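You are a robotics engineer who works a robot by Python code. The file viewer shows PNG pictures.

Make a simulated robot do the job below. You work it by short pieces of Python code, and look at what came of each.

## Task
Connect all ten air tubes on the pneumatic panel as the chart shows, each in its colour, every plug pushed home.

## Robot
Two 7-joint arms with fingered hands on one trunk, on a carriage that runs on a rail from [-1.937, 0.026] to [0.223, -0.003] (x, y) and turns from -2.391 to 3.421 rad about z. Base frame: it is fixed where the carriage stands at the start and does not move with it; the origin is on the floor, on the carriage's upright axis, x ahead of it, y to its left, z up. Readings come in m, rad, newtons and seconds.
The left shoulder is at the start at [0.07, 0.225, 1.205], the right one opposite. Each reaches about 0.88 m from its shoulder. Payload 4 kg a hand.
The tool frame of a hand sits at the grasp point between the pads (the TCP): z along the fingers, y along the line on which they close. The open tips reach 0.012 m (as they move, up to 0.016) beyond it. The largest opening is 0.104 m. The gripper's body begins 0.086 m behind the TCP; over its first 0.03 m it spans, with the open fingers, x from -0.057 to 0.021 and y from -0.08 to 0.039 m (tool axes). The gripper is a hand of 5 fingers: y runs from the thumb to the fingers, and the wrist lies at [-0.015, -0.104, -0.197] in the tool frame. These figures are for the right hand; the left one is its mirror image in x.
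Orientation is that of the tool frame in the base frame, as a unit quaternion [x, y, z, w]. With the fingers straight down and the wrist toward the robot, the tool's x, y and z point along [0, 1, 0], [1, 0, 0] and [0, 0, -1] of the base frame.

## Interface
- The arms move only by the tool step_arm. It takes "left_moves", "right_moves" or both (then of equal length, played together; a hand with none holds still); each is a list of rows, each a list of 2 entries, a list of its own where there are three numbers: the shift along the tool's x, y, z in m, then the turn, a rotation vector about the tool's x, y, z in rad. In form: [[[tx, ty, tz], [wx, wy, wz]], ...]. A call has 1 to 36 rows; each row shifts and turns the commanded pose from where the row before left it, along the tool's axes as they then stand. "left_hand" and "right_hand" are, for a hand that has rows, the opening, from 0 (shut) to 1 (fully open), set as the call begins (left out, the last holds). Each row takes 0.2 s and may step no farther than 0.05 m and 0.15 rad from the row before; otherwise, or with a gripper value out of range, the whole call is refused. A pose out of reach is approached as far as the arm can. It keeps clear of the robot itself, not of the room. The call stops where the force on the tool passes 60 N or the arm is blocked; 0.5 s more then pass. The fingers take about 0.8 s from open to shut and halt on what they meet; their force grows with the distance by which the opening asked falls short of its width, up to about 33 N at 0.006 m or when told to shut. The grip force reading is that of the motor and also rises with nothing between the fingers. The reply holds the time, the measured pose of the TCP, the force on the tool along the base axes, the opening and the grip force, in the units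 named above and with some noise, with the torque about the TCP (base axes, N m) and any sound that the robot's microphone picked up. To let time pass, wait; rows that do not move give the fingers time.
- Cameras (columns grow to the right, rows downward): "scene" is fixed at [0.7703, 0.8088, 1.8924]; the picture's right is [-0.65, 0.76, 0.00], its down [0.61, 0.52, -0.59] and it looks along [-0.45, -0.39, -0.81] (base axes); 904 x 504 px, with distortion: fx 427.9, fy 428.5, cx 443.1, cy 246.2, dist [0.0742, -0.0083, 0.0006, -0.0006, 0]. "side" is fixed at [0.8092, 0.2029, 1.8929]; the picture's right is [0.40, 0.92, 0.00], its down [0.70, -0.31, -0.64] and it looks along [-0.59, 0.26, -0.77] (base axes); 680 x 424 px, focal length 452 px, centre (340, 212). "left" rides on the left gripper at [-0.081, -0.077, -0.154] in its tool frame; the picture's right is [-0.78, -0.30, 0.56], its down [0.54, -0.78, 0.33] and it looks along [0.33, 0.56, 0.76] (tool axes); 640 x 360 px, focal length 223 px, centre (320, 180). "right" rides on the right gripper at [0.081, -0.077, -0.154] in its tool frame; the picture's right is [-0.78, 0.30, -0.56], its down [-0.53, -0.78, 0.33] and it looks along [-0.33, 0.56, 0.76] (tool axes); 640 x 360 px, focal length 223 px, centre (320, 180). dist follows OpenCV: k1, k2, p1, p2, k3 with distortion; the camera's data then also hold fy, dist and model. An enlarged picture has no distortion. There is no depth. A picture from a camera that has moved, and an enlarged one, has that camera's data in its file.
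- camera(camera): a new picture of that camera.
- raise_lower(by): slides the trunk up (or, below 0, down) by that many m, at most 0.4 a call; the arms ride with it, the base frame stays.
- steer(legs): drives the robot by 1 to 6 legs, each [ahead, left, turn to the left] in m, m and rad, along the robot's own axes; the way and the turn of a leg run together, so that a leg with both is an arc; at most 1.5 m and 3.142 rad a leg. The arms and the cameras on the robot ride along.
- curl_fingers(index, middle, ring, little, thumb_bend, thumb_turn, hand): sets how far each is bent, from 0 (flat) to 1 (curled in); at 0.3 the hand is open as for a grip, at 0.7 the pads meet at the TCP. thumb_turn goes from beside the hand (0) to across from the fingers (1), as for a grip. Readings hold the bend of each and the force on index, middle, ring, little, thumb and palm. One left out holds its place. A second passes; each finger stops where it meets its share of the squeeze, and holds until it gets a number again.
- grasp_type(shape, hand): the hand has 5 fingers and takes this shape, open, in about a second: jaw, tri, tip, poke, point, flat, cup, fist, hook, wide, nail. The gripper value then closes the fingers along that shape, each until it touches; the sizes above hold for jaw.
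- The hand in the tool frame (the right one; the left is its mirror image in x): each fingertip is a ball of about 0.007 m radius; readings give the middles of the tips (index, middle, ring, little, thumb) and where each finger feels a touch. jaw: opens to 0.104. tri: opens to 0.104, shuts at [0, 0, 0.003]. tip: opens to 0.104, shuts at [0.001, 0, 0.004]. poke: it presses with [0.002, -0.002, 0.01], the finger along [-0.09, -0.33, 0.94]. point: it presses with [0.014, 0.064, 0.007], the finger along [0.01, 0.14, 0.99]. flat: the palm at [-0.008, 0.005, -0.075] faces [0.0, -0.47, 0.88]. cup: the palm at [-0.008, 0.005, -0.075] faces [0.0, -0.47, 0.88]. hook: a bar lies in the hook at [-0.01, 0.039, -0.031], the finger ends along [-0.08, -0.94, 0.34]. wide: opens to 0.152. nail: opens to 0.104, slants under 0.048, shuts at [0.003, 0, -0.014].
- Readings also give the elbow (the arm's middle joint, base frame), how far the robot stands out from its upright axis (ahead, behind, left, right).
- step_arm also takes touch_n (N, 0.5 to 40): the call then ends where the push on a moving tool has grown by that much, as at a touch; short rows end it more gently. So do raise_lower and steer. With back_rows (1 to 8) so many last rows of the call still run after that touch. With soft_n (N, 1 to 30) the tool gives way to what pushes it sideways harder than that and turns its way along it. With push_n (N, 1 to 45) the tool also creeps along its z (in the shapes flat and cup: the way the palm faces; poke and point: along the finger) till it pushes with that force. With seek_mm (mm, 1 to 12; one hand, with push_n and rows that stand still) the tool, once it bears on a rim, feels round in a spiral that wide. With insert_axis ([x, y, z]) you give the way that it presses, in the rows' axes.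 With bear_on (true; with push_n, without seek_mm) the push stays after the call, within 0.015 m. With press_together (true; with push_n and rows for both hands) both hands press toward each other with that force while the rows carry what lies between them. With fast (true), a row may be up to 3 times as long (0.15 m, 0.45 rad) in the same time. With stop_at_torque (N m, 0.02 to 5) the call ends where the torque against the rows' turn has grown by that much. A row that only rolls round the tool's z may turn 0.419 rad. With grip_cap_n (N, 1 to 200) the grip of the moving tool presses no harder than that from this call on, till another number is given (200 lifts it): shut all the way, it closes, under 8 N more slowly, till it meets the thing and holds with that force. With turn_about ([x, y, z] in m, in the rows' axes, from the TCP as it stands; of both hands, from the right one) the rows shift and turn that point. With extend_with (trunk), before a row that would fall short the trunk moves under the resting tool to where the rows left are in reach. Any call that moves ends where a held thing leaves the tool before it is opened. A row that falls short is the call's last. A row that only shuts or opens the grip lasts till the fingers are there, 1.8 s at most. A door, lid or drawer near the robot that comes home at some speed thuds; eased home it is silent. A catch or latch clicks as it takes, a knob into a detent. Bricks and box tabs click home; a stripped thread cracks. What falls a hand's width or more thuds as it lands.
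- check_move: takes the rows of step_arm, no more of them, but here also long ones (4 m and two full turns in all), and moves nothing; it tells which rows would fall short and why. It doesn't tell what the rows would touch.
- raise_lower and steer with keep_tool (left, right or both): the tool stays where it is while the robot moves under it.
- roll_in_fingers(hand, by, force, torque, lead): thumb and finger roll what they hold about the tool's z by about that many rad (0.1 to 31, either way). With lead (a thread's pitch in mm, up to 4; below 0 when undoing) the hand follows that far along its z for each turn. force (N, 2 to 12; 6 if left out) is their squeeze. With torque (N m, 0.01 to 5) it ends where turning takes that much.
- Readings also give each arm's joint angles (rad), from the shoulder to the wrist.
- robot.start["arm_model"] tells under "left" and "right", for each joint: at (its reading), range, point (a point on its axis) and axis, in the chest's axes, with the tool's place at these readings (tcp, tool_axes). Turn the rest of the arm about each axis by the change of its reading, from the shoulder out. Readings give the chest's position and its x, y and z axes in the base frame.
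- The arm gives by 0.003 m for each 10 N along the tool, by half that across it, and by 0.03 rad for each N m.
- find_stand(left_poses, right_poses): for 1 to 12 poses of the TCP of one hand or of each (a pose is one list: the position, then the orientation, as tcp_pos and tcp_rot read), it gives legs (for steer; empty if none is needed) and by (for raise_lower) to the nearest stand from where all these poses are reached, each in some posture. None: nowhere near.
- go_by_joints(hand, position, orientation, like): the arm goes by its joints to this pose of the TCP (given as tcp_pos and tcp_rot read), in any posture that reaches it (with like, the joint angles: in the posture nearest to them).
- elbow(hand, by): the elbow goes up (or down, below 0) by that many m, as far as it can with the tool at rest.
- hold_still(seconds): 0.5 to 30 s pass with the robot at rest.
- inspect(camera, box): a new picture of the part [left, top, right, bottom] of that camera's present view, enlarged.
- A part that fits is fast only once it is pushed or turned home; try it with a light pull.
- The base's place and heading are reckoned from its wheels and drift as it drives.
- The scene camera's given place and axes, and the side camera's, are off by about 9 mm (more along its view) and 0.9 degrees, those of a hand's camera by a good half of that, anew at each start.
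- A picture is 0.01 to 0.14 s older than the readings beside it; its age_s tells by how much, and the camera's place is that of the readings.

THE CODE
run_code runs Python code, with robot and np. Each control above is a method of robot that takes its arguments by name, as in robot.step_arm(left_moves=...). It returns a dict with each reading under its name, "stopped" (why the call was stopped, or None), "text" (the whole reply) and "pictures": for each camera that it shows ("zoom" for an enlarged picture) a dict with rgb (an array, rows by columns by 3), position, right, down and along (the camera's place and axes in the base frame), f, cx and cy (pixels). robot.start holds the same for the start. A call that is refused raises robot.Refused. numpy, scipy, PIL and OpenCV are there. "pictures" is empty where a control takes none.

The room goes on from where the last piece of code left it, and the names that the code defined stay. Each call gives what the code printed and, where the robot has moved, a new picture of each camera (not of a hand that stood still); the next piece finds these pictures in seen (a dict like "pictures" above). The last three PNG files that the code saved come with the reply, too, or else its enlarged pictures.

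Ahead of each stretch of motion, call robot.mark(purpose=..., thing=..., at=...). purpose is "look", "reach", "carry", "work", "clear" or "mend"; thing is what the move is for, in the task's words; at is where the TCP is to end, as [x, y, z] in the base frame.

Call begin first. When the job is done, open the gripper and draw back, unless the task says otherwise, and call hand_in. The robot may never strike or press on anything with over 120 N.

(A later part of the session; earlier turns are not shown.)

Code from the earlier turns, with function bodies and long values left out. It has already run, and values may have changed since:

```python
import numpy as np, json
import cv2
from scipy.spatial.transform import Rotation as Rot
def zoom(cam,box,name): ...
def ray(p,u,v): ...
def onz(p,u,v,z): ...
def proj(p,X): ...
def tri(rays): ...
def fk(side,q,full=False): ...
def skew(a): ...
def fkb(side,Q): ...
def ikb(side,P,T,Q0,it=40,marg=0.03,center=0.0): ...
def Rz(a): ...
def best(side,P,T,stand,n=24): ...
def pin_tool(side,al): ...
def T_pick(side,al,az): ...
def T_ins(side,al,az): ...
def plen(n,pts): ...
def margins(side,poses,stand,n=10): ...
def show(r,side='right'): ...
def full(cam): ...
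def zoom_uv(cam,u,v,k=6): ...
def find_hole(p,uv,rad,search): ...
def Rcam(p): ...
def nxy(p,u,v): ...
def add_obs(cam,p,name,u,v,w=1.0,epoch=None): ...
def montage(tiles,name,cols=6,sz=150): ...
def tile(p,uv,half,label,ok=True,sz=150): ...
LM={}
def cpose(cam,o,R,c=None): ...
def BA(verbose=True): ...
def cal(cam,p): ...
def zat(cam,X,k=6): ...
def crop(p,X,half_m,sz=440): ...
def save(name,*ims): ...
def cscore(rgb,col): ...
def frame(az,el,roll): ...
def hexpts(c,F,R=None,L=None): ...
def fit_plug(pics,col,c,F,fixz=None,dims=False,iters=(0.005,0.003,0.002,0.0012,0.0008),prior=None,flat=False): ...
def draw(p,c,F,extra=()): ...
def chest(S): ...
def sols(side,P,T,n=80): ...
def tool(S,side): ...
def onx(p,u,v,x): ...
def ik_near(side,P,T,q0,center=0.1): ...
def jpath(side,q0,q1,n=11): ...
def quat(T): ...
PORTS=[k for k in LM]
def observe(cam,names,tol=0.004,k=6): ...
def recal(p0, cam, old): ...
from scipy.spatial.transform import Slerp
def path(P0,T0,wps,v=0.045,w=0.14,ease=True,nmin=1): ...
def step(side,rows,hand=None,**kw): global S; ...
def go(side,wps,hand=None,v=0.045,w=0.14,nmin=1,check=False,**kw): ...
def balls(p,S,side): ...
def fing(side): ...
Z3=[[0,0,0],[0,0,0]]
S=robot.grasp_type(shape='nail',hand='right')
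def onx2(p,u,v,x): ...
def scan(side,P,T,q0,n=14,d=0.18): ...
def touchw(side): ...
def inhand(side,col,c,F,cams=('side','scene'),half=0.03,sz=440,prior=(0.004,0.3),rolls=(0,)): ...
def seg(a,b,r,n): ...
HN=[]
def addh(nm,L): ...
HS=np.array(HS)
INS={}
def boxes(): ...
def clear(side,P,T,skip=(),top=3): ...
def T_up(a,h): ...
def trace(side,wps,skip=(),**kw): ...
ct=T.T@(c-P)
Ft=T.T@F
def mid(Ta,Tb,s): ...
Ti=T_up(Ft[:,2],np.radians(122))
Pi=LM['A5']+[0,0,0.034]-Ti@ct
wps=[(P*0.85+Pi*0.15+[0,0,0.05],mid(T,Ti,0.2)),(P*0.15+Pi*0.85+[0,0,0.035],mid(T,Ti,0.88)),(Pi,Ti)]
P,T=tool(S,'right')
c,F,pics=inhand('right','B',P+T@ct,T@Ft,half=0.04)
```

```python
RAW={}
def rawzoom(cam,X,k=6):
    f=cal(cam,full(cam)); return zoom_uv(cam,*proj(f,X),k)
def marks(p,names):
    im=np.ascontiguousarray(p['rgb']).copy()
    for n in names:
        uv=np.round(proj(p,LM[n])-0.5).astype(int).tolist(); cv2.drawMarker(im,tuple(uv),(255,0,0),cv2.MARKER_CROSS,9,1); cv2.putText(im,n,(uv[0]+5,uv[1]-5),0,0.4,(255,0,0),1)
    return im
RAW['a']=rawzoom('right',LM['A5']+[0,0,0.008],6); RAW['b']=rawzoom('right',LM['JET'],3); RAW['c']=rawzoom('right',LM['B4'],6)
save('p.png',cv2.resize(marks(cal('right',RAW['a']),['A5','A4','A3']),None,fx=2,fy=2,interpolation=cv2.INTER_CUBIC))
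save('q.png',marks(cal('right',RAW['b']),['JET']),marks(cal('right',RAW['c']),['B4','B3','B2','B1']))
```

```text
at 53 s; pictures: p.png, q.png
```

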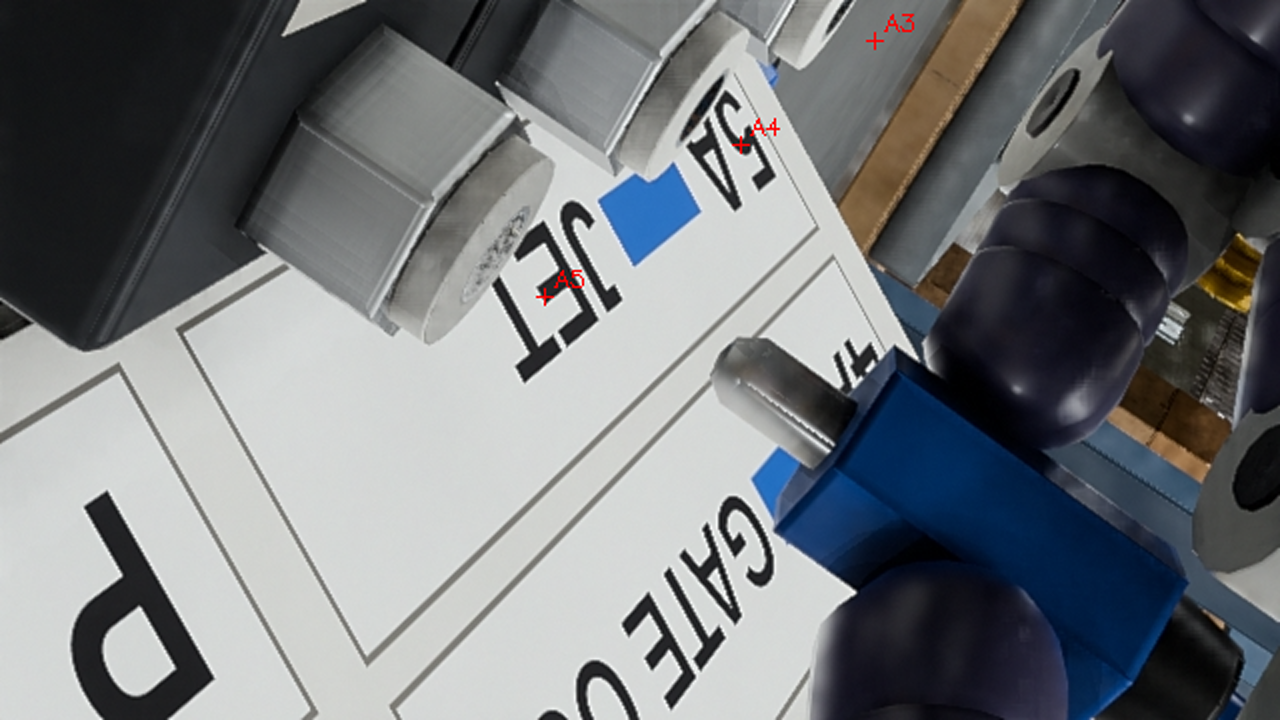

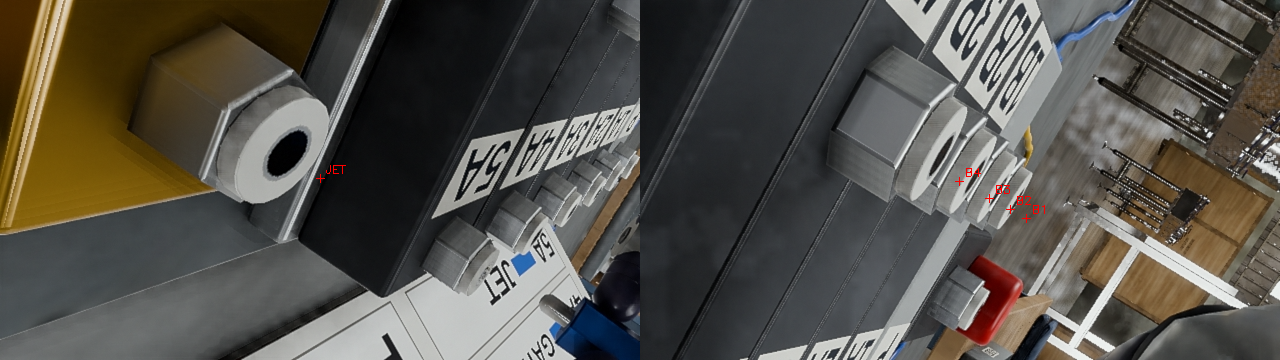

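```python
add_obs('right',RAW['a'],'A5',248.3,127.3); add_obs('right',RAW['a'],'A4',353.7,54.8); add_obs('right',RAW['b'],'JET',288.5,155.5,0.6); add_obs('right',RAW['c'],'B4',300.5,157.5,0.8)
EXTRA=[]
s=BA(); 
P,T=tool(S,'right'); c,F,pics=inhand('right','B',c+[0,0,-0.002],F,half=0.04)
save('p.png',*[draw(p,c,F,[LM['A5']]) for p in pics])
```

```text
scene [-0.0004 -0.0018 -0.0134  0.0083  0.011  -0.0032] sd [0.0027 0.0019 0.0028 0.0016 0.0017 0.0015] rms 0.19
side [-0.0013  0.      0.0002 -0.0059 -0.0008 -0.011 ] sd [0.0023 0.0021 0.0034 0.0016 0.0018 0.0015] rms 0.15
right [-0.0021  0.001   0.0002 -0.0054 -0.0048 -0.0015] sd [0.0011 0.0005 0.0018 0.0013 0.0011 0.0015] rms 0.26
left [ 0.0006 -0.0009 -0.0033 -0.0022  0.0017 -0.0039] sd [0.0016 0.0016 0.0024 0.0026 0.003  0.0025] rms 0.09
A1 [-0.0644  0.7042  0.9216] [0.0012 0.0009 0.0012]
A2 [-0.0204  0.7036  0.9216] [0.0012 0.0009 0.0012]
A3 [0.0234 0.703  0.9216] [0.0012 0.0009 0.0012]
A4 [0.0675 0.7024 0.9217] [0.0013 0.0008 0.0012]
A5 [0.1112 0.702  0.9215] [0.0013 0.0008 0.0012]
AIR [-0.1897  0.6629  0.9176] [0.0011 0.001  0.0012]
B1 [-0.0654  0.6253  0.9216] [0.0011 0.0009 0.0012]
B2 [-0.0214  0.6247  0.9216] [0.0012 0.0009 0.0012]
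B3 [0.0224 0.6242 0.9216] [0.0012 0.0009 0.0012]
B4 [0.0664 0.6237 0.9215] [0.0012 0.0009 0.0012]
CI [-0.0728  0.5165  0.9125] [0.0011 0.001  0.0012]
CO [-0.1986  0.5182  0.9125] [0.001  0.0011 0.0012]
GI [0.1954 0.4032 0.9125] [0.0013 0.0011 0.0012]
GO [0.0696 0.4049 0.9124] [0.0012 0.0011 0.0012]
JET [0.2006 0.658  0.9115] [0.0014 0.0009 0.0012]
LI [-0.0743  0.4066  0.9124] [0.0011 0.0011 0.0012]
LO [-0.2001  0.4082  0.9124] [0.001  0.0012 0.0012]
P [-0.1083  0.7047  0.9216] [0.0011 0.0009 0.0012]
PI [0.1968 0.5131 0.9124] [0.0013 0.001  0.0012]
PO [0.071  0.5147 0.9124] [0.0012 0.001  0.0012]
plug [0.1075 0.7013 0.9589] axis [ 0.1266 -0.098  -0.9871] | tool [ 0.0026 -0.0014 -0.0113] [0.9588 0.1888 0.2121] roll 3 47 / 109
at 53 s; pictures: p.png
```

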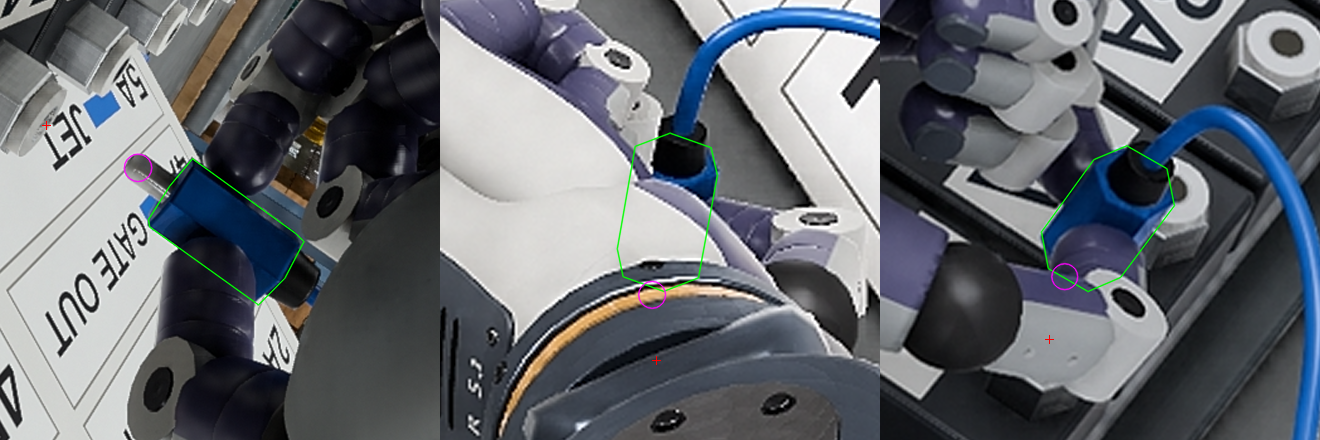

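```python
def cscore(rgb,col):
    a=rgb.astype(np.float32); r,g,b=a[...,0],a[...,1],a[...,2]; s=a.sum(2)/3+8
    if col=='B': return np.clip((b-r)/s/0.95,0,1)*(g>r*1.08)
    if col=='Y': return np.clip((np.minimum(r,g*1.25)-b)/s/0.8,0,1)*(g>0.55*r)
    if col=='R': return np.clip((r-np.maximum(g,b))/s/0.9,0,1)*(g<0.62*r)
def wire(p,c,F,extra=()):
    im=np.ascontiguousarray(p['rgb']).copy(); H=hexpts(c,F); uv=proj(p,H)-0.5; I=lambda q:tuple(np.round(np.array(q)*16).astype(int).tolist()); v=p['position']-c
    vis=[ (F@[np.cos((k+.5)*np.pi/3),np.sin((k+.5)*np.pi/3),0])@v>0.007 for k in range(6)]
    for k in range(6):
        n=(k+1)%6
        if vis[k] or vis[k-1]: cv2.line(im,I(uv[k]),I(uv[k+6]),(0,255,0),1,cv2.LINE_AA,4)
        if vis[k] or F[:,2]@v>0.012: cv2.line(im,I(uv[k]),I(uv[n]),(0,255,0),1,cv2.LINE_AA,4)
        if vis[k] or F[:,2]@v<-0.012: cv2.line(im,I(uv[k+6]),I(uv[n+6]),(0,255,0),1,cv2.LINE_AA,4)
    t=c+F[:,2]*0.0195; ppm=p['f']/np.linalg.norm(t-p['position']); cv2.circle(im,I(proj(p,t)-0.5),int(0.0025*ppm*16),(255,0,255),1,cv2.LINE_AA,4)
    a=np.linspace(0,2*np.pi,25); ring=c-F[:,2]*0.020+np.c_[np.cos(a),np.sin(a)]@F[:,:2].T*0.004
    cv2.polylines(im,[np.round((proj(p,ring)-0.5)*16).astype(np.int32)],True,(255,255,0),1,cv2.LINE_AA,4)
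    for X in extra: cv2.drawMarker(im,tuple(np.round(proj(p,X)-0.5).astype(int).tolist()),(255,0,0),cv2.MARKER_CROSS,9,1)
    return im
pics=[crop(zat('right',c,4),c,0.026,600),crop(zat('scene',c),c,0.026,600),crop(zat('side',c),c,0.026,600)]
def gam(p,g=0.6):
    q=dict(p); q['rgb']=(255*(p['rgb']/255.)**g).astype(np.uint8); return q
for r in (0,0.2,-0.2,0.4,-0.4):
    c1_,F1_,i=fit_plug(pics,'B',c,F@Rz(r),prior=(0.004,0.3)); print(c1_,F1_[:,2],round(np.degrees(np.arctan2(*(F1_.T@T[:,1])[[1,0]]))%60),i)
    if r==0 or i['good']>bi: bi=i['good']; cb,Fb=c1_,F1_
save('p.png',wire(gam(pics[0]),cb,Fb),gam(pics[0])); save('q.png',wire(pics[1],cb,Fb),wire(pics[2],cb,Fb))
```

```text
[0.1077 0.7011 0.959 ] [ 0.0925 -0.0797 -0.9925] 3 {'n': 106, 'good': 51, 'R': np.float64(0.008), 'L': np.float64(0.024)}
[0.1077 0.7011 0.959 ] [ 0.0964 -0.0814 -0.992 ] 3 {'n': 105, 'good': 50, 'R': np.float64(0.008), 'L': np.float64(0.024)}
[0.1077 0.7011 0.959 ] [ 0.0945 -0.0806 -0.9923] 3 {'n': 105, 'good': 52, 'R': np.float64(0.008), 'L': np.float64(0.024)}
[0.1076 0.7008 0.9592] [ 0.0955 -0.1241 -0.9877] 36 {'n': 94, 'good': 40, 'R': np.float64(0.008), 'L': np.float64(0.024)}
[0.1072 0.7009 0.9591] [ 0.096  -0.1018 -0.9902] 13 {'n': 99, 'good': 48, 'R': np.float64(0.008), 'L': np.float64(0.024)}
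at 53 s; pictures: p.png, q.png
```

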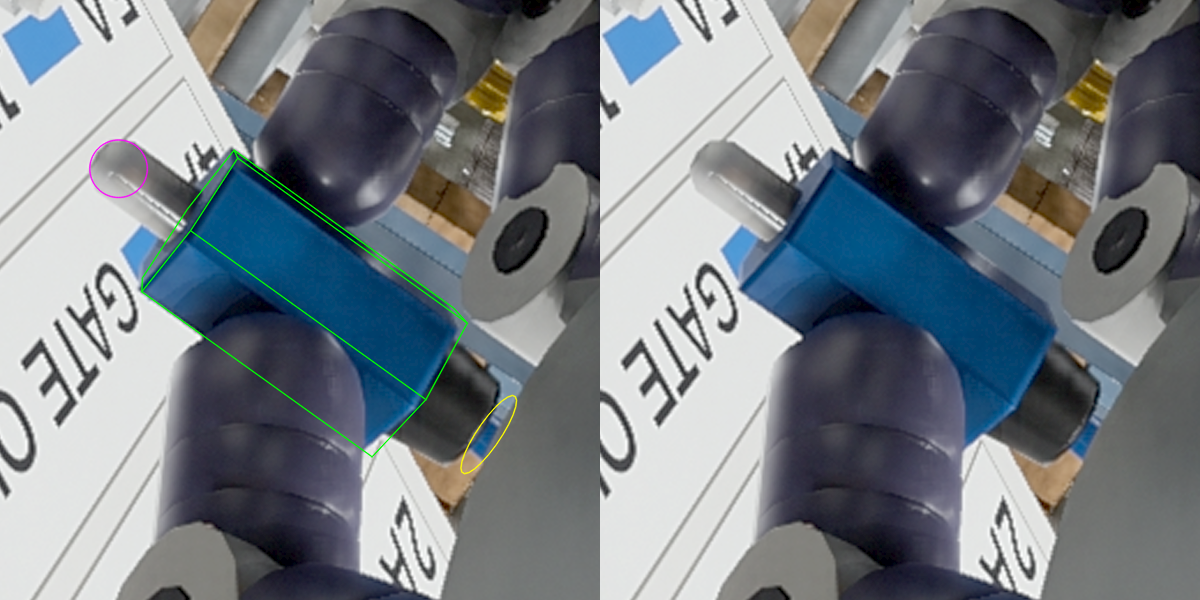

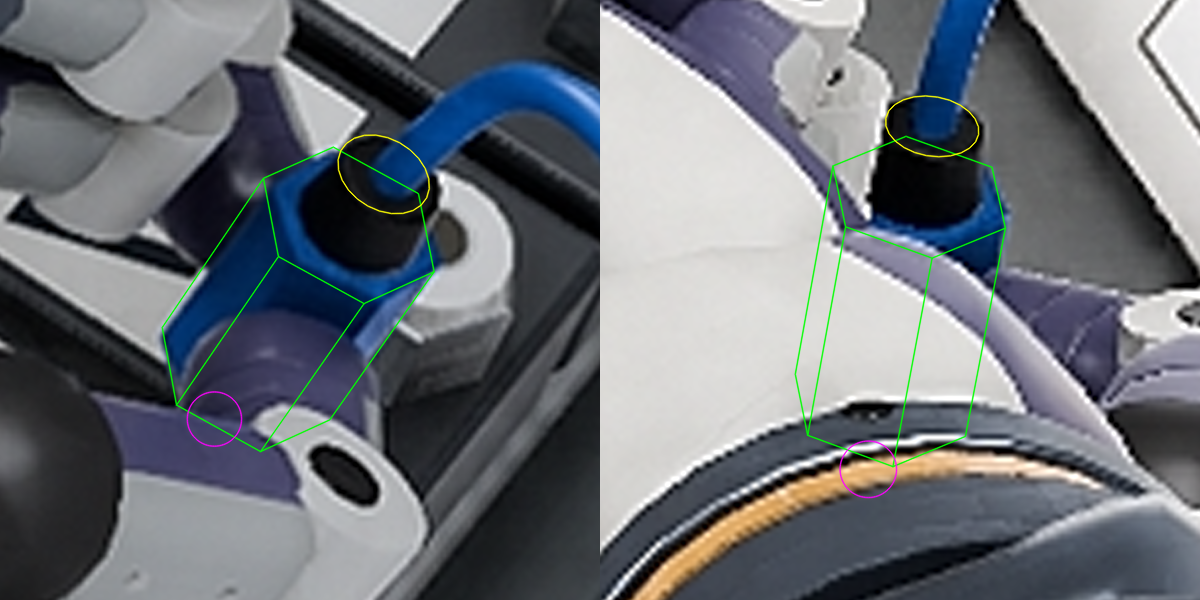

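```python
c,F=cb,Fb; P,T=tool(S,'right'); ct=T.T@(c-P); Ft=T.T@F; tipt=ct+Ft[:,2]*0.022
Tv=T_up(Ft[:,2],np.radians(122)); Ti=mid(T,Tv,0.6)
for Tx in (T,Ti,Tv): print(clear('right',LM['A5']+[0,0,-0.010]-Tx@tipt,Tx,skip=('A5',)))
robot.mark(purpose='work',thing='push blue plug into port 5A',at=(LM['A5']+[0,0,-0.010]-Ti@tipt).round(3).tolist())
go('right',[(LM['A5']+[0,0,0.004]-Ti@tipt,Ti)],v=0.006,w=0.03); fing('right')
P,T=tool(S,'right'); c,F,pics=inhand('right','B',P+T@ct,T@Ft,half=0.035,sz=600,prior=(0.002,0.1)); print('tip',(c+F[:,2]*0.022-LM['A5'])*1e3)
save('p.png',wire(gam(pics[0]),c,F,[LM['A5']]),wire(pics[2],c,F,[LM['A5']]))
```

```text
[(2, 'idx', 'manifold'), (9, 'idx', 'A4'), (13, 'thumb', 'manifold')]
[(3, 'idx', 'manifold'), (10, 'idx', 'A4'), (13, 'palm', 'manifold')]
[(3, 'idx', 'manifold'), (10, 'palm', 'manifold'), (10, 'idx', 'A4')]
go 4 rows; stopped None err mm [ 2.3 -0.8 -0.4] deg [0.1 0.  0.3] F [0.5, 0.8, -0.4] open 0.0113 q [ 0.67  0.85 -0.97  1.36 -0.85  0.48  0.19]
{'opening': 0.0113, 'finger_force': 2.9, 'finger forces': [2.3, 0.0, 0.0, 0.0, 2.1, 0.0], 'bend': [0.74, 0.98, 0.99, 1.0, 0.5, 1.0], 'touch': [[0.0039, 0.0058, -0.0119], None, None, None, [0.0022, -0.0084, -0.0144]], 'wrist_force': [0.5, 0.8, -0.4], 'wrist_torque': [0.01, 0.05, 0.02]} tips [0.0028, 0.0118, -0.0134] [0.0031, -0.0139, -0.0165] stopped None
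plug [0.1108 0.703  0.9476] axis [ 0.1037 -0.0641 -0.9925] | tool [ 0.0013 -0.0007 -0.0099] [0.9687 0.1702 0.1808] roll 5 65 / 102
tip [ 1.9098 -0.3804  4.2184]
at 54 s; pictures: scene, right, side, p.png
```

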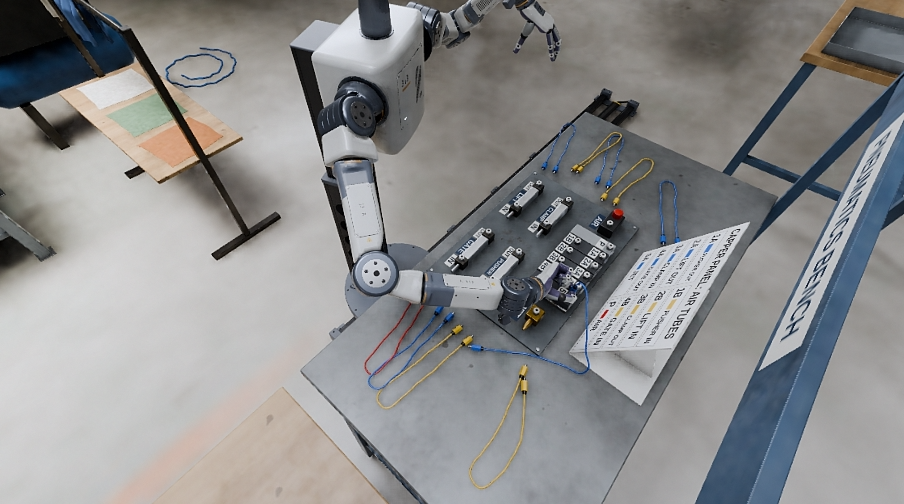

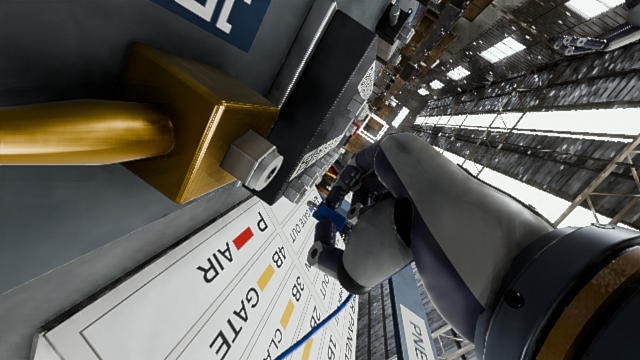

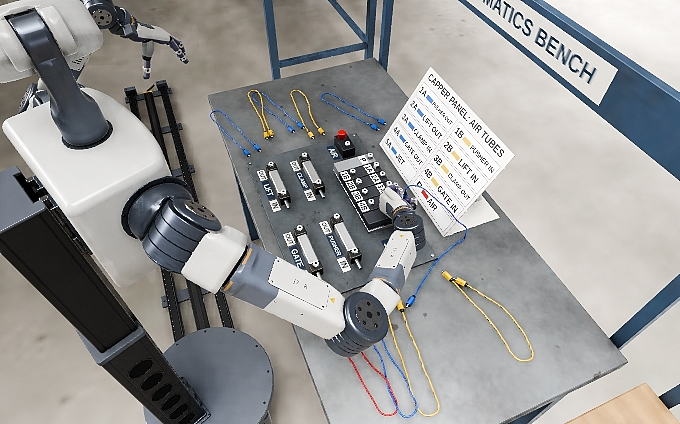

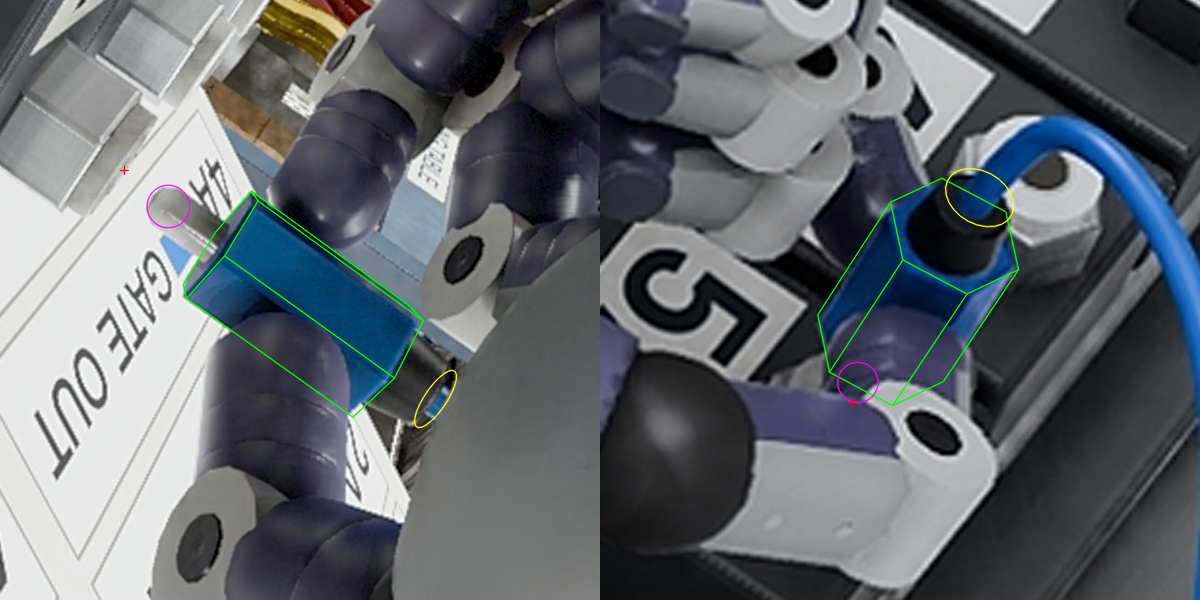

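```python
P,T=tool(S,'right'); tip=c+F[:,2]*0.022; d1=LM['A5']+[0,0,0.001]-tip; d2=LM['A5']+[0,0,0.011]-c
go('right',[(P+d1,T)],v=0.002,nmin=2)
go('right',[(P+d1+[0,0,-0.004],T),(P+d2+[0,0,-0.002],T)],v=0.002,touch_n=3.5); fing('right'); print(S['text'].split('\n')[-2:])
ct=T.T@(c-P); Ft=T.T@F; P,T=tool(S,'right'); c,F,pics=inhand('right','B',P+T@ct,T@Ft,half=0.035,sz=600,prior=(0.003,0.15)); print('tip',(c+F[:,2]*0.022-LM['A5'])*1e3)
save('p.png',wire(gam(pics[0]),c,F,[LM['A5']]),wire(pics[2],c,F,[LM['A5']]))
```

```text
go 3 rows; stopped None err mm [0.  0.3 0.5] deg [0. 0. 0.] F [0.1, -0.2, -0.7] open 0.0113 q [ 0.67  0.84 -0.96  1.35 -0.85  0.48  0.18]
go 9 rows; stopped stopped in row 7 (right hand): the force on the tool changed by as much as was asked; the commanded pose now lies on the row's line, as far along as the tool got err mm [-1.9  0.3  8.7] deg [-0.1  0.1 -0.1] F [-0.7, -1.6, 1.4] open 0.0091 q [ 0.66  0.83 -0.96  1.33 -0.84  0.49  0.16]
{'opening': 0.0091, 'finger_force': 6.3, 'finger forces': [5.7, 0.1, 0.1, 0.1, 5.1, 0.0], 'bend': [0.74, 1.0, 1.0, 1.0, 0.5, 1.0], 'touch': [[0.0042, 0.0066, -0.0112], None, None, None, [0.0011, -0.008, -0.0109]], 'wrist_force': [-0.7, -1.6, 1.4], 'wrist_torque': [-0.06, -0.01, -0.02]} tips [0.0033, 0.0108, -0.0128] [0.004, -0.0135, -0.015] stopped stopped in row 7 (right hand): the force on the tool changed by as much as was asked; the commanded pose now lies on the row's line, as far along as the tool got
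['chest axes: [[-0.3549, 0.9349, 0.0002], [-0.9349, -0.3549, -0.0002], [-0.0001, -0.0002, 1.0]]', "stopped in row 7 (right hand): the force on the tool changed by as much as was asked; the commanded pose now lies on the row's line, as far along as the tool got"]
plug [0.1067 0.7032 0.9398] axis [ 0.1645 -0.1068 -0.9806] | tool [-0.0002  0.0008 -0.0081] [0.9836 0.1414 0.112 ] roll 7 56 / 105
tip [-0.937  -1.157  -3.2975]
at 57 s; pictures: scene, right, side, p.png
```

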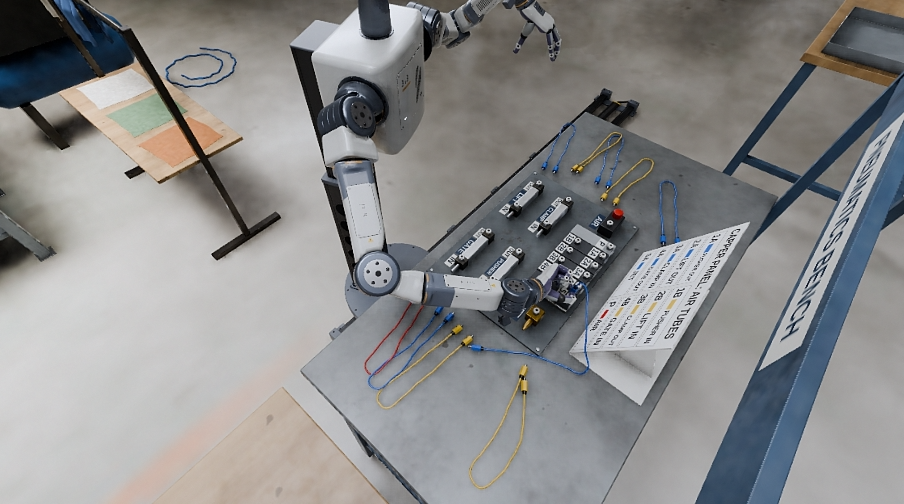

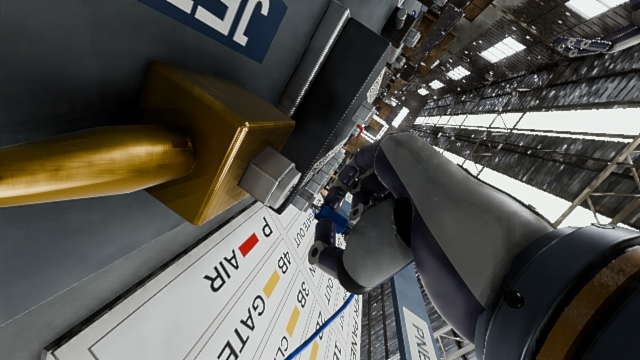

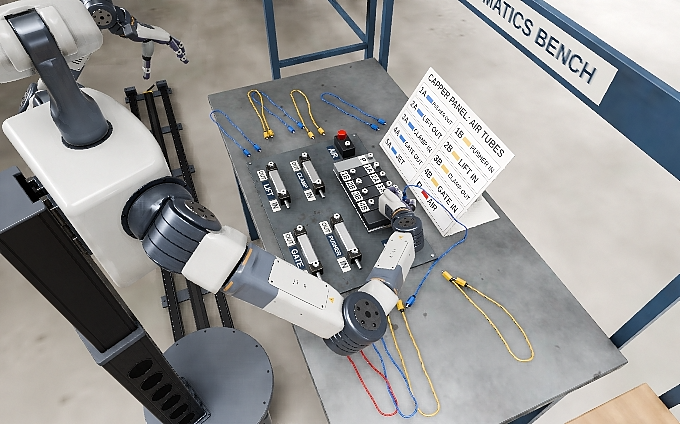

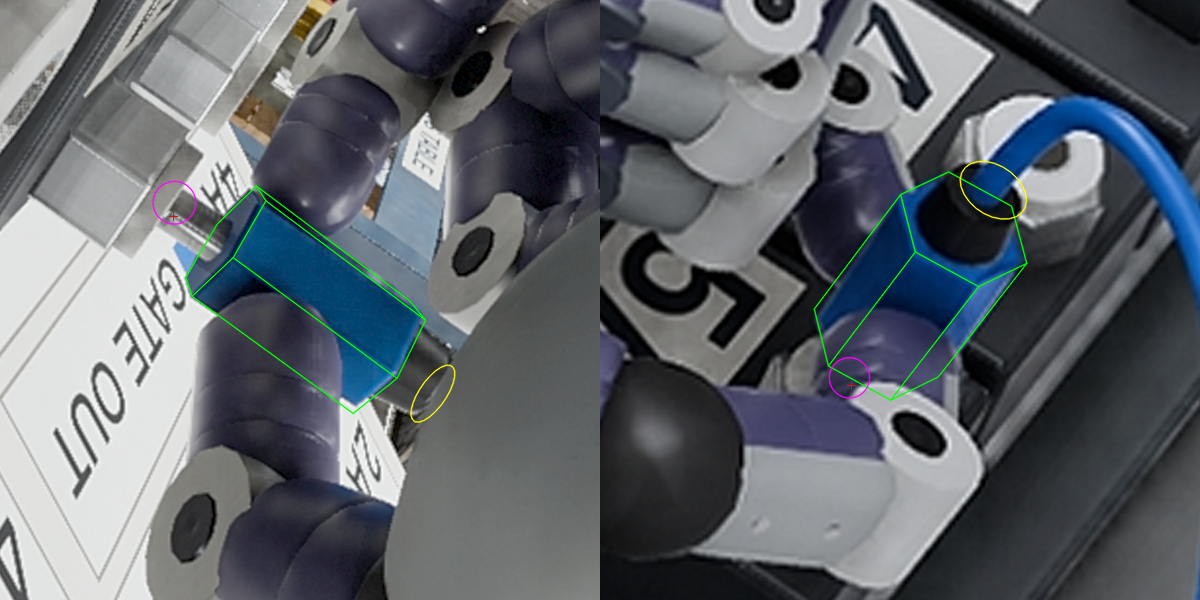

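```python
P,T=tool(S,'right'); ct=T.T@(c-P); Ft=T.T@F
go('right',[(P+[0.0040,-0.0020,-0.0003],T)],v=0.002); fing('right')
P,T=tool(S,'right'); c,F,pics=inhand('right','B',P+T@ct,T@Ft,half=0.035,sz=600,prior=(0.003,0.2)); print('tip',(c+F[:,2]*0.022-LM['A5'])*1e3,'centre',(c-LM['A5'])*1e3)
save('p.png',wire(gam(pics[0]),c,F,[LM['A5']]),wire(pics[2],c,F,[LM['A5']]))
```

```text
go 4 rows; stopped None err mm [-1.   1.4 -0.6] deg [ 0.1 -0.  -0.1] F [-1.9, 0.2, 0.2] open 0.0088 q [ 0.65  0.84 -0.95  1.34 -0.84  0.49  0.16]
{'opening': 0.0088, 'finger_force': 2.9, 'finger forces': [5.1, 0.0, 0.0, 0.0, 3.5, 0.0], 'bend': [0.74, 0.98, 0.99, 1.0, 0.5, 1.0], 'touch': [[0.0048, 0.0072, -0.0088], None, None, None, [0.0004, -0.0082, -0.0089]], 'wrist_force': [-1.9, 0.2, 0.2], 'wrist_torque': [0.0, 0.04, -0.03]} tips [0.0029, 0.0107, -0.0126] [0.004, -0.0135, -0.015] stopped None
plug [0.1102 0.703  0.9416] axis [-0.0142 -0.0365 -0.9992] | tool [-0.0027 -0.0005 -0.0088] [0.9321 0.247  0.2649] roll 0 72 / 108
tip [-1.3479  0.1941 -1.8523] centre [-1.0362  0.9977 20.1308]
at 59 s; pictures: scene, right, side, p.png
```

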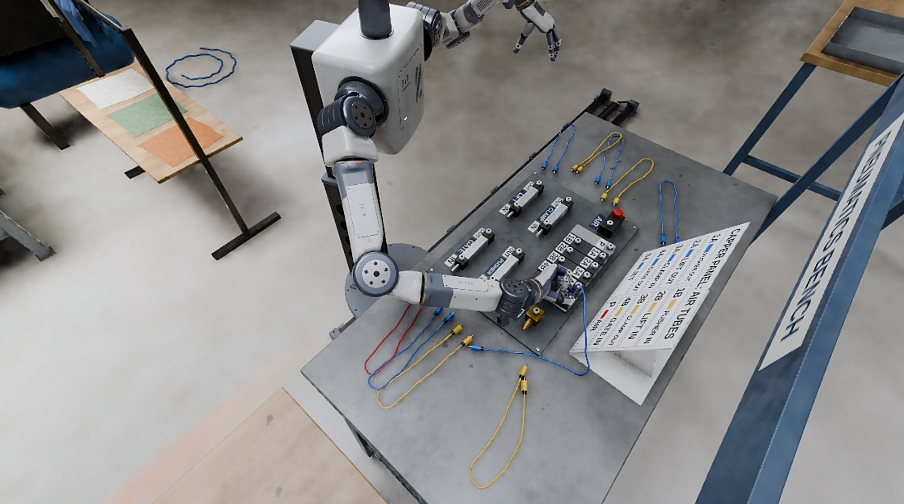

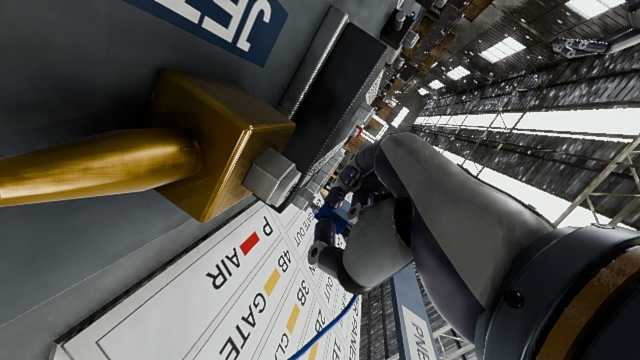

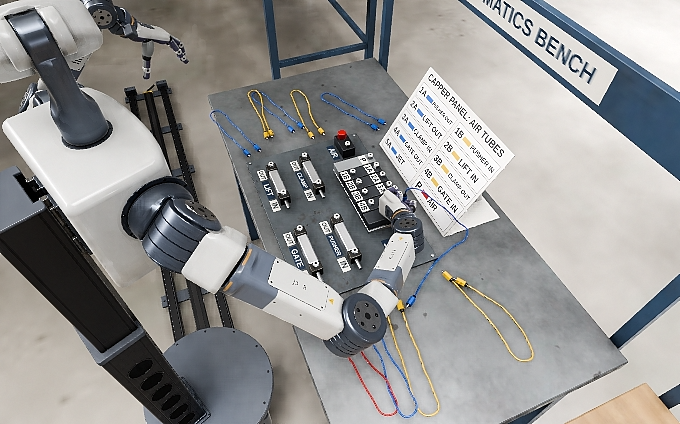

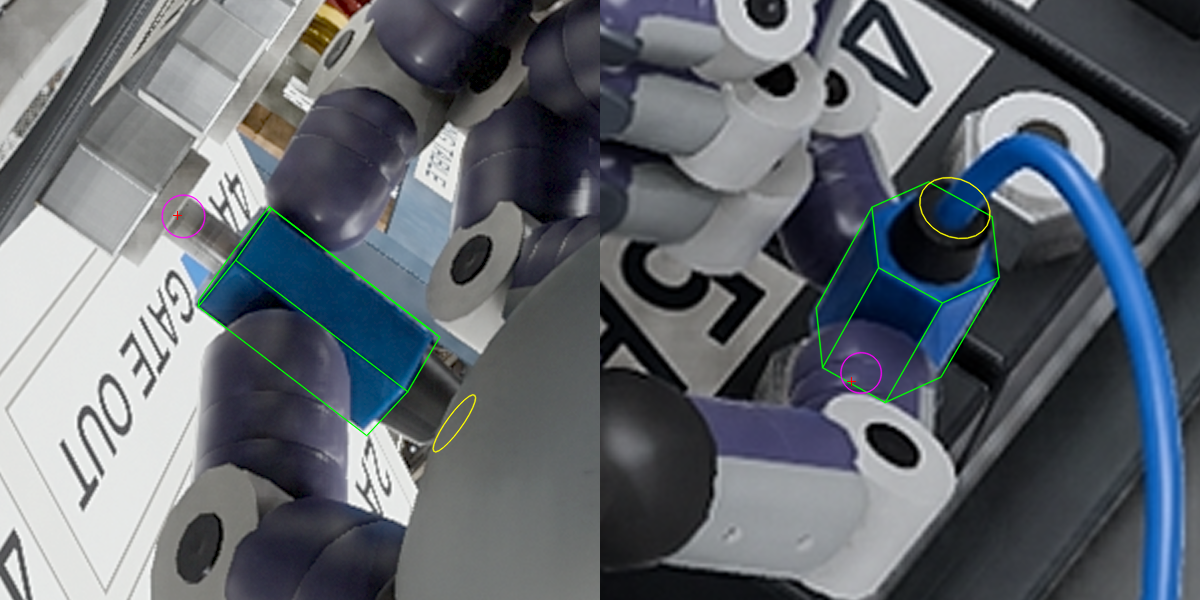

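```python
P,T=tool(S,'right'); ct=T.T@(c-P); Ft=T.T@F
go('right',[(P+[-0.0005,0.0005,-0.004],T)],v=0.002,touch_n=6,grip_cap_n=12,hand=0.0); fing('right')
P,T=tool(S,'right'); c,F,pics=inhand('right','B',P+T@ct,T@Ft,half=0.035,sz=600,prior=(0.003,0.2)); print('tip',(c+F[:,2]*0.022-LM['A5'])*1e3,'centre',(c-LM['A5'])*1e3)
save('p.png',wire(gam(pics[0]),c,F,[LM['A5']]),wire(pics[2],c,F,[LM['A5']]))
```

```text
go 4 rows; stopped None err mm [-1.9 -0.8  3.5] deg [0.  0.1 0.2] F [-3.5, -2.4, 3.8] open 0.0085 q [ 0.65  0.83 -0.95  1.33 -0.84  0.49  0.15]
{'opening': 0.0085, 'finger_force': 12.0, 'finger forces': [11.6, 0.0, 0.0, 0.0, 9.1, 0.0], 'bend': [0.74, 1.0, 1.0, 1.0, 0.5, 1.0], 'touch': [[0.0039, 0.0065, -0.0105], None, None, None, [-0.0017, -0.0086, -0.0093]], 'wrist_force': [-3.5, -2.4, 3.8], 'wrist_torque': [-0.11, 0.01, -0.03]} tips [0.0028, 0.011, -0.0143] [0.0022, -0.0128, -0.0149] stopped None
plug [0.1072 0.7017 0.9408] axis [ 0.0315 -0.0063 -0.9995] | tool [-0.0024  0.0006 -0.0092] [0.9448 0.1927 0.2652] roll 3 57 / 107
tip [-3.301  -0.4105 -2.737 ] centre [-3.9937 -0.271  19.2516]
at 60 s; pictures: scene, side, p.png
```

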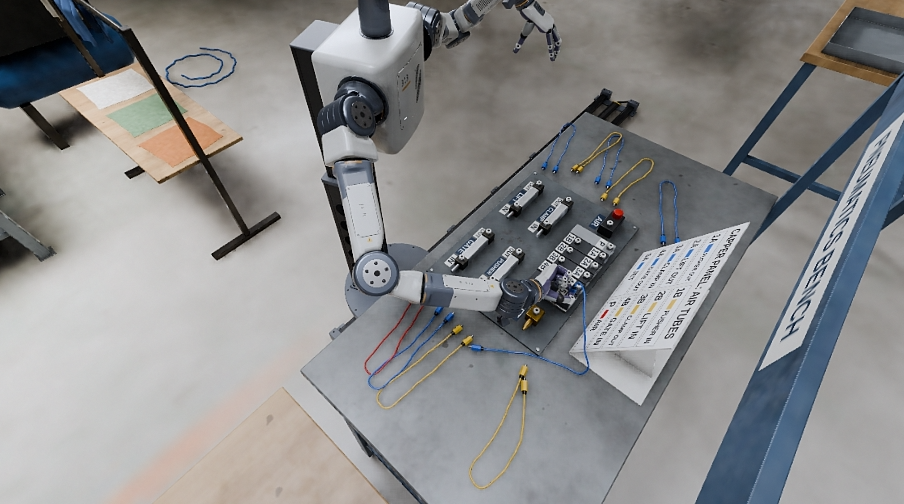

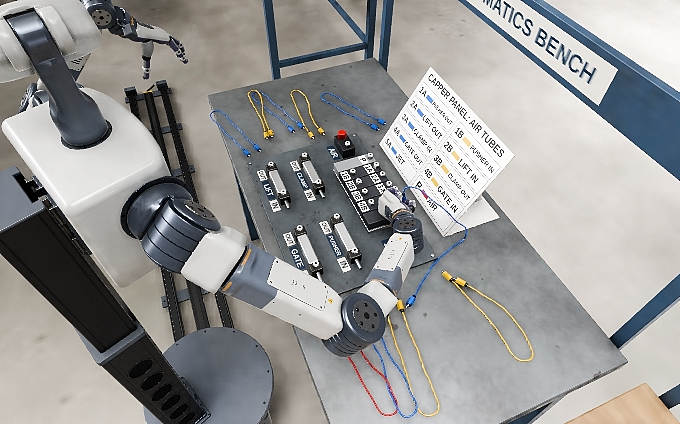

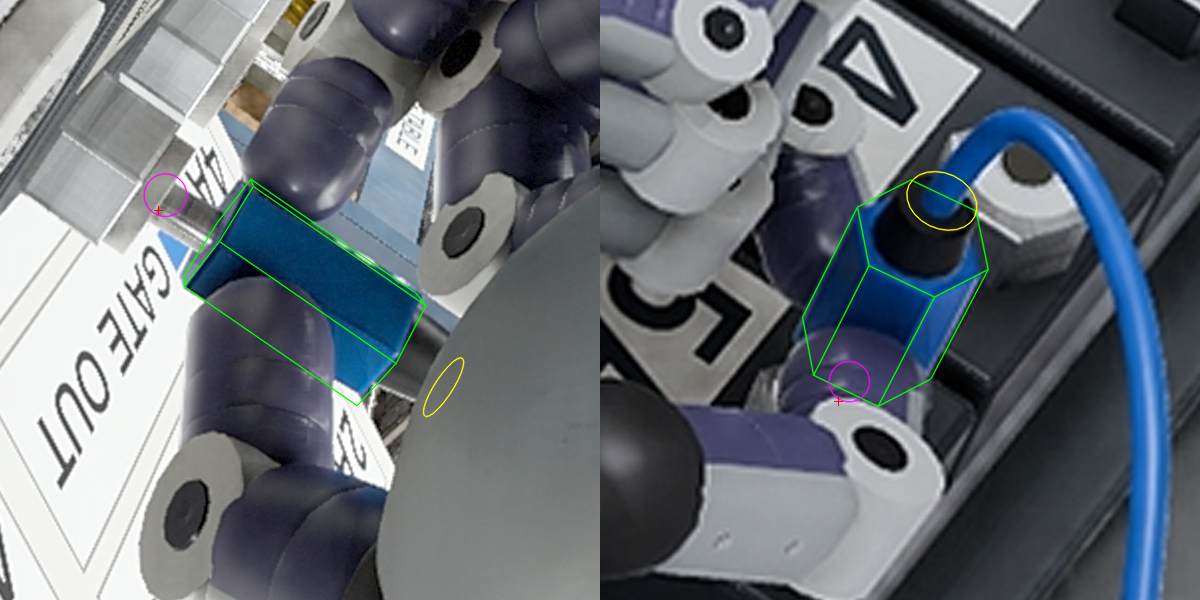

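```python
P,T=tool(S,'right'); ct=T.T@(c-P); Ft=T.T@F; dn=T.T@[0,0,-1.]; sh=T.T@np.array([-0.0015,-0.0010,0])
step('right',[[(sh/2).tolist(),[0,0,0]]]*2+[Z3]*4,push_n=8,insert_axis=dn.tolist()); fing('right'); print(S.get('right_mean force'),S['text'].split('\n')[-1],np.array(S['right_tcp_pos'])-P)
P,T=tool(S,'right'); c,F,pics=inhand('right','B',P+T@ct,T@Ft,half=0.035,sz=600,prior=(0.003,0.2)); print('tip',(c+F[:,2]*0.022-LM['A5'])*1e3,'centre',(c-LM['A5'])*1e3)
save('p.png',wire(gam(pics[0]),c,F,[LM['A5']]),wire(pics[2],c,F,[LM['A5']]))
```

```text
{'opening': 0.008, 'finger_force': 12.3, 'finger forces': [12.2, 0.1, 0.1, 0.0, 11.5, 0.1], 'bend': [0.74, 1.0, 1.0, 1.0, 0.5, 1.0], 'touch': [[0.0027, 0.0059, -0.0097], None, None, None, [0.0002, -0.0078, -0.0107]], 'wrist_force': [-2.3, -1.8, 7.7], 'wrist_torque': [-0.07, -0.04, -0.04]} tips [0.0028, 0.011, -0.0143] [0.0022, -0.0128, -0.0149] stopped None
[-1.9, -1.82, 6.88] chest axes: [[-0.3549, 0.9349, 0.0011], [-0.9349, -0.3549, -0.0007], [-0.0002, -0.0012, 1.0]] [-0.0006  0.0002 -0.002 ]
plug [0.1077 0.7013 0.9401] axis [ 0.1627  0.0107 -0.9866] | tool [-0.0033 -0.0002 -0.0106] [0.9755 0.0788 0.2052] roll 1 57 / 97
tip [ 0.058  -0.5006 -3.1043] centre [-3.5219 -0.7364 18.6012]
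at 61 s; pictures: scene, side, p.png
```

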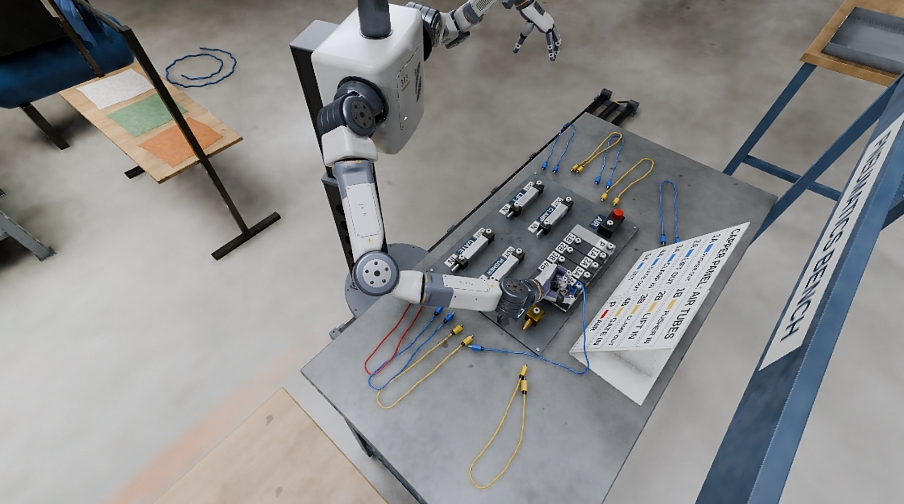

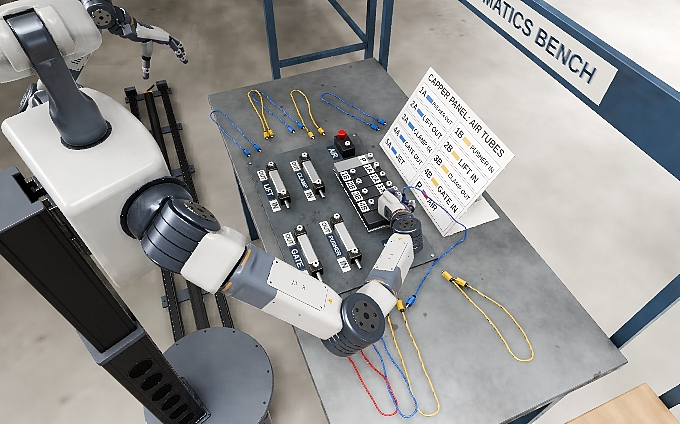

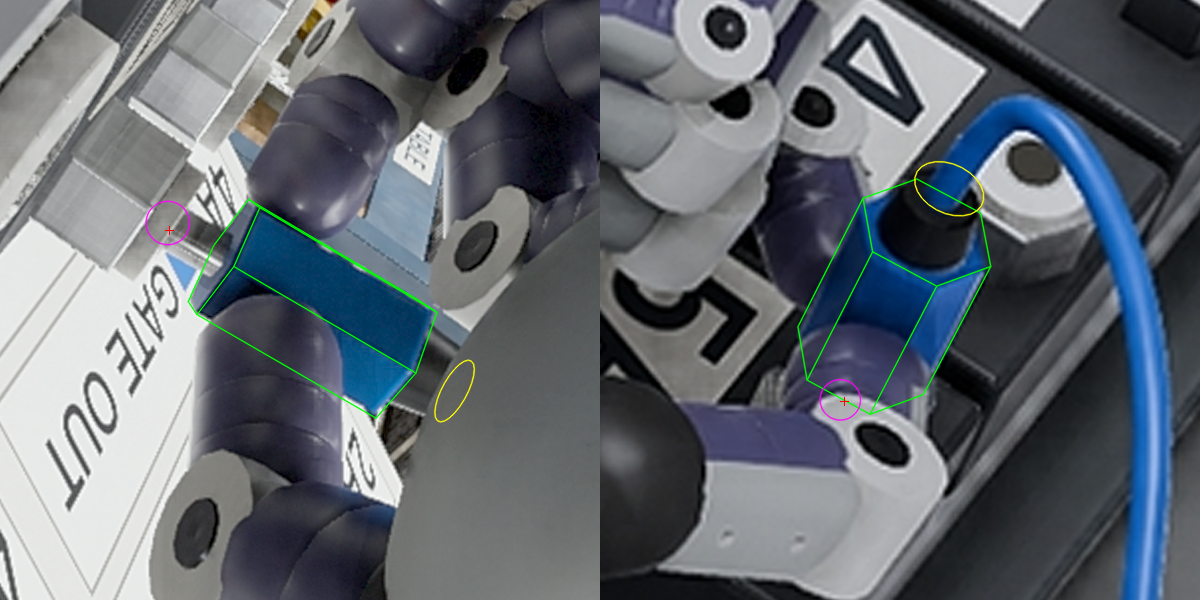

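```python
P,T=tool(S,'right'); ct=T.T@(c-P); Ft=T.T@F; dn=T.T@[0,0,-1.]; sh=T.T@np.array([0.0035,0.0012,0])
step('right',[[(sh/3).tolist(),[0,0,0]]]*3+[Z3]*5,push_n=12,insert_axis=dn.tolist(),grip_cap_n=16,hand=0.0); fing('right'); print(S.get('right_mean force'),[l for l in S['text'].split('\n') if not l.startswith(('left','right','chest','trunk','robot','stands'))],np.array(S['right_tcp_pos'])-P)
P,T=tool(S,'right'); c,F,pics=inhand('right','B',P+T@ct,T@Ft,half=0.035,sz=600,prior=(0.003,0.2)); print('tip',(c+F[:,2]*0.022-LM['A5'])*1e3,'centre',(c-LM['A5'])*1e3)
save('p.png',wire(gam(pics[0]),c,F,[LM['A5']]),wire(pics[2],c,F,[LM['A5']]))
```

```text
{'opening': 0.0075, 'finger_force': 15.6, 'finger forces': [17.5, 0.1, 0.0, 0.0, 13.2, 0.1], 'bend': [0.74, 1.0, 1.0, 1.0, 0.5, 1.0], 'touch': [[0.0037, 0.0062, -0.0087], None, None, None, [-0.0008, -0.007, -0.0093]], 'wrist_force': [-5.4, -3.9, 12.7], 'wrist_torque': [-0.12, 0.01, -0.06]} tips [0.0033, 0.0111, -0.0123] [0.0022, -0.0128, -0.0149] stopped None
[-5.6, -3.11, 10.65] ['t: 63.0'] [ 0.0012 -0.0004 -0.0025]
plug [0.1079 0.7009 0.9395] axis [ 0.0106  0.0273 -0.9996] | tool [-0.0054  0.0002 -0.0106] [0.9365 0.1867 0.2968] roll 54 49 / 92
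tip [-3.0855 -0.5083 -4.0034] centre [-3.3194 -1.1092 17.9871]
at 63 s; pictures: scene, side, p.png
```

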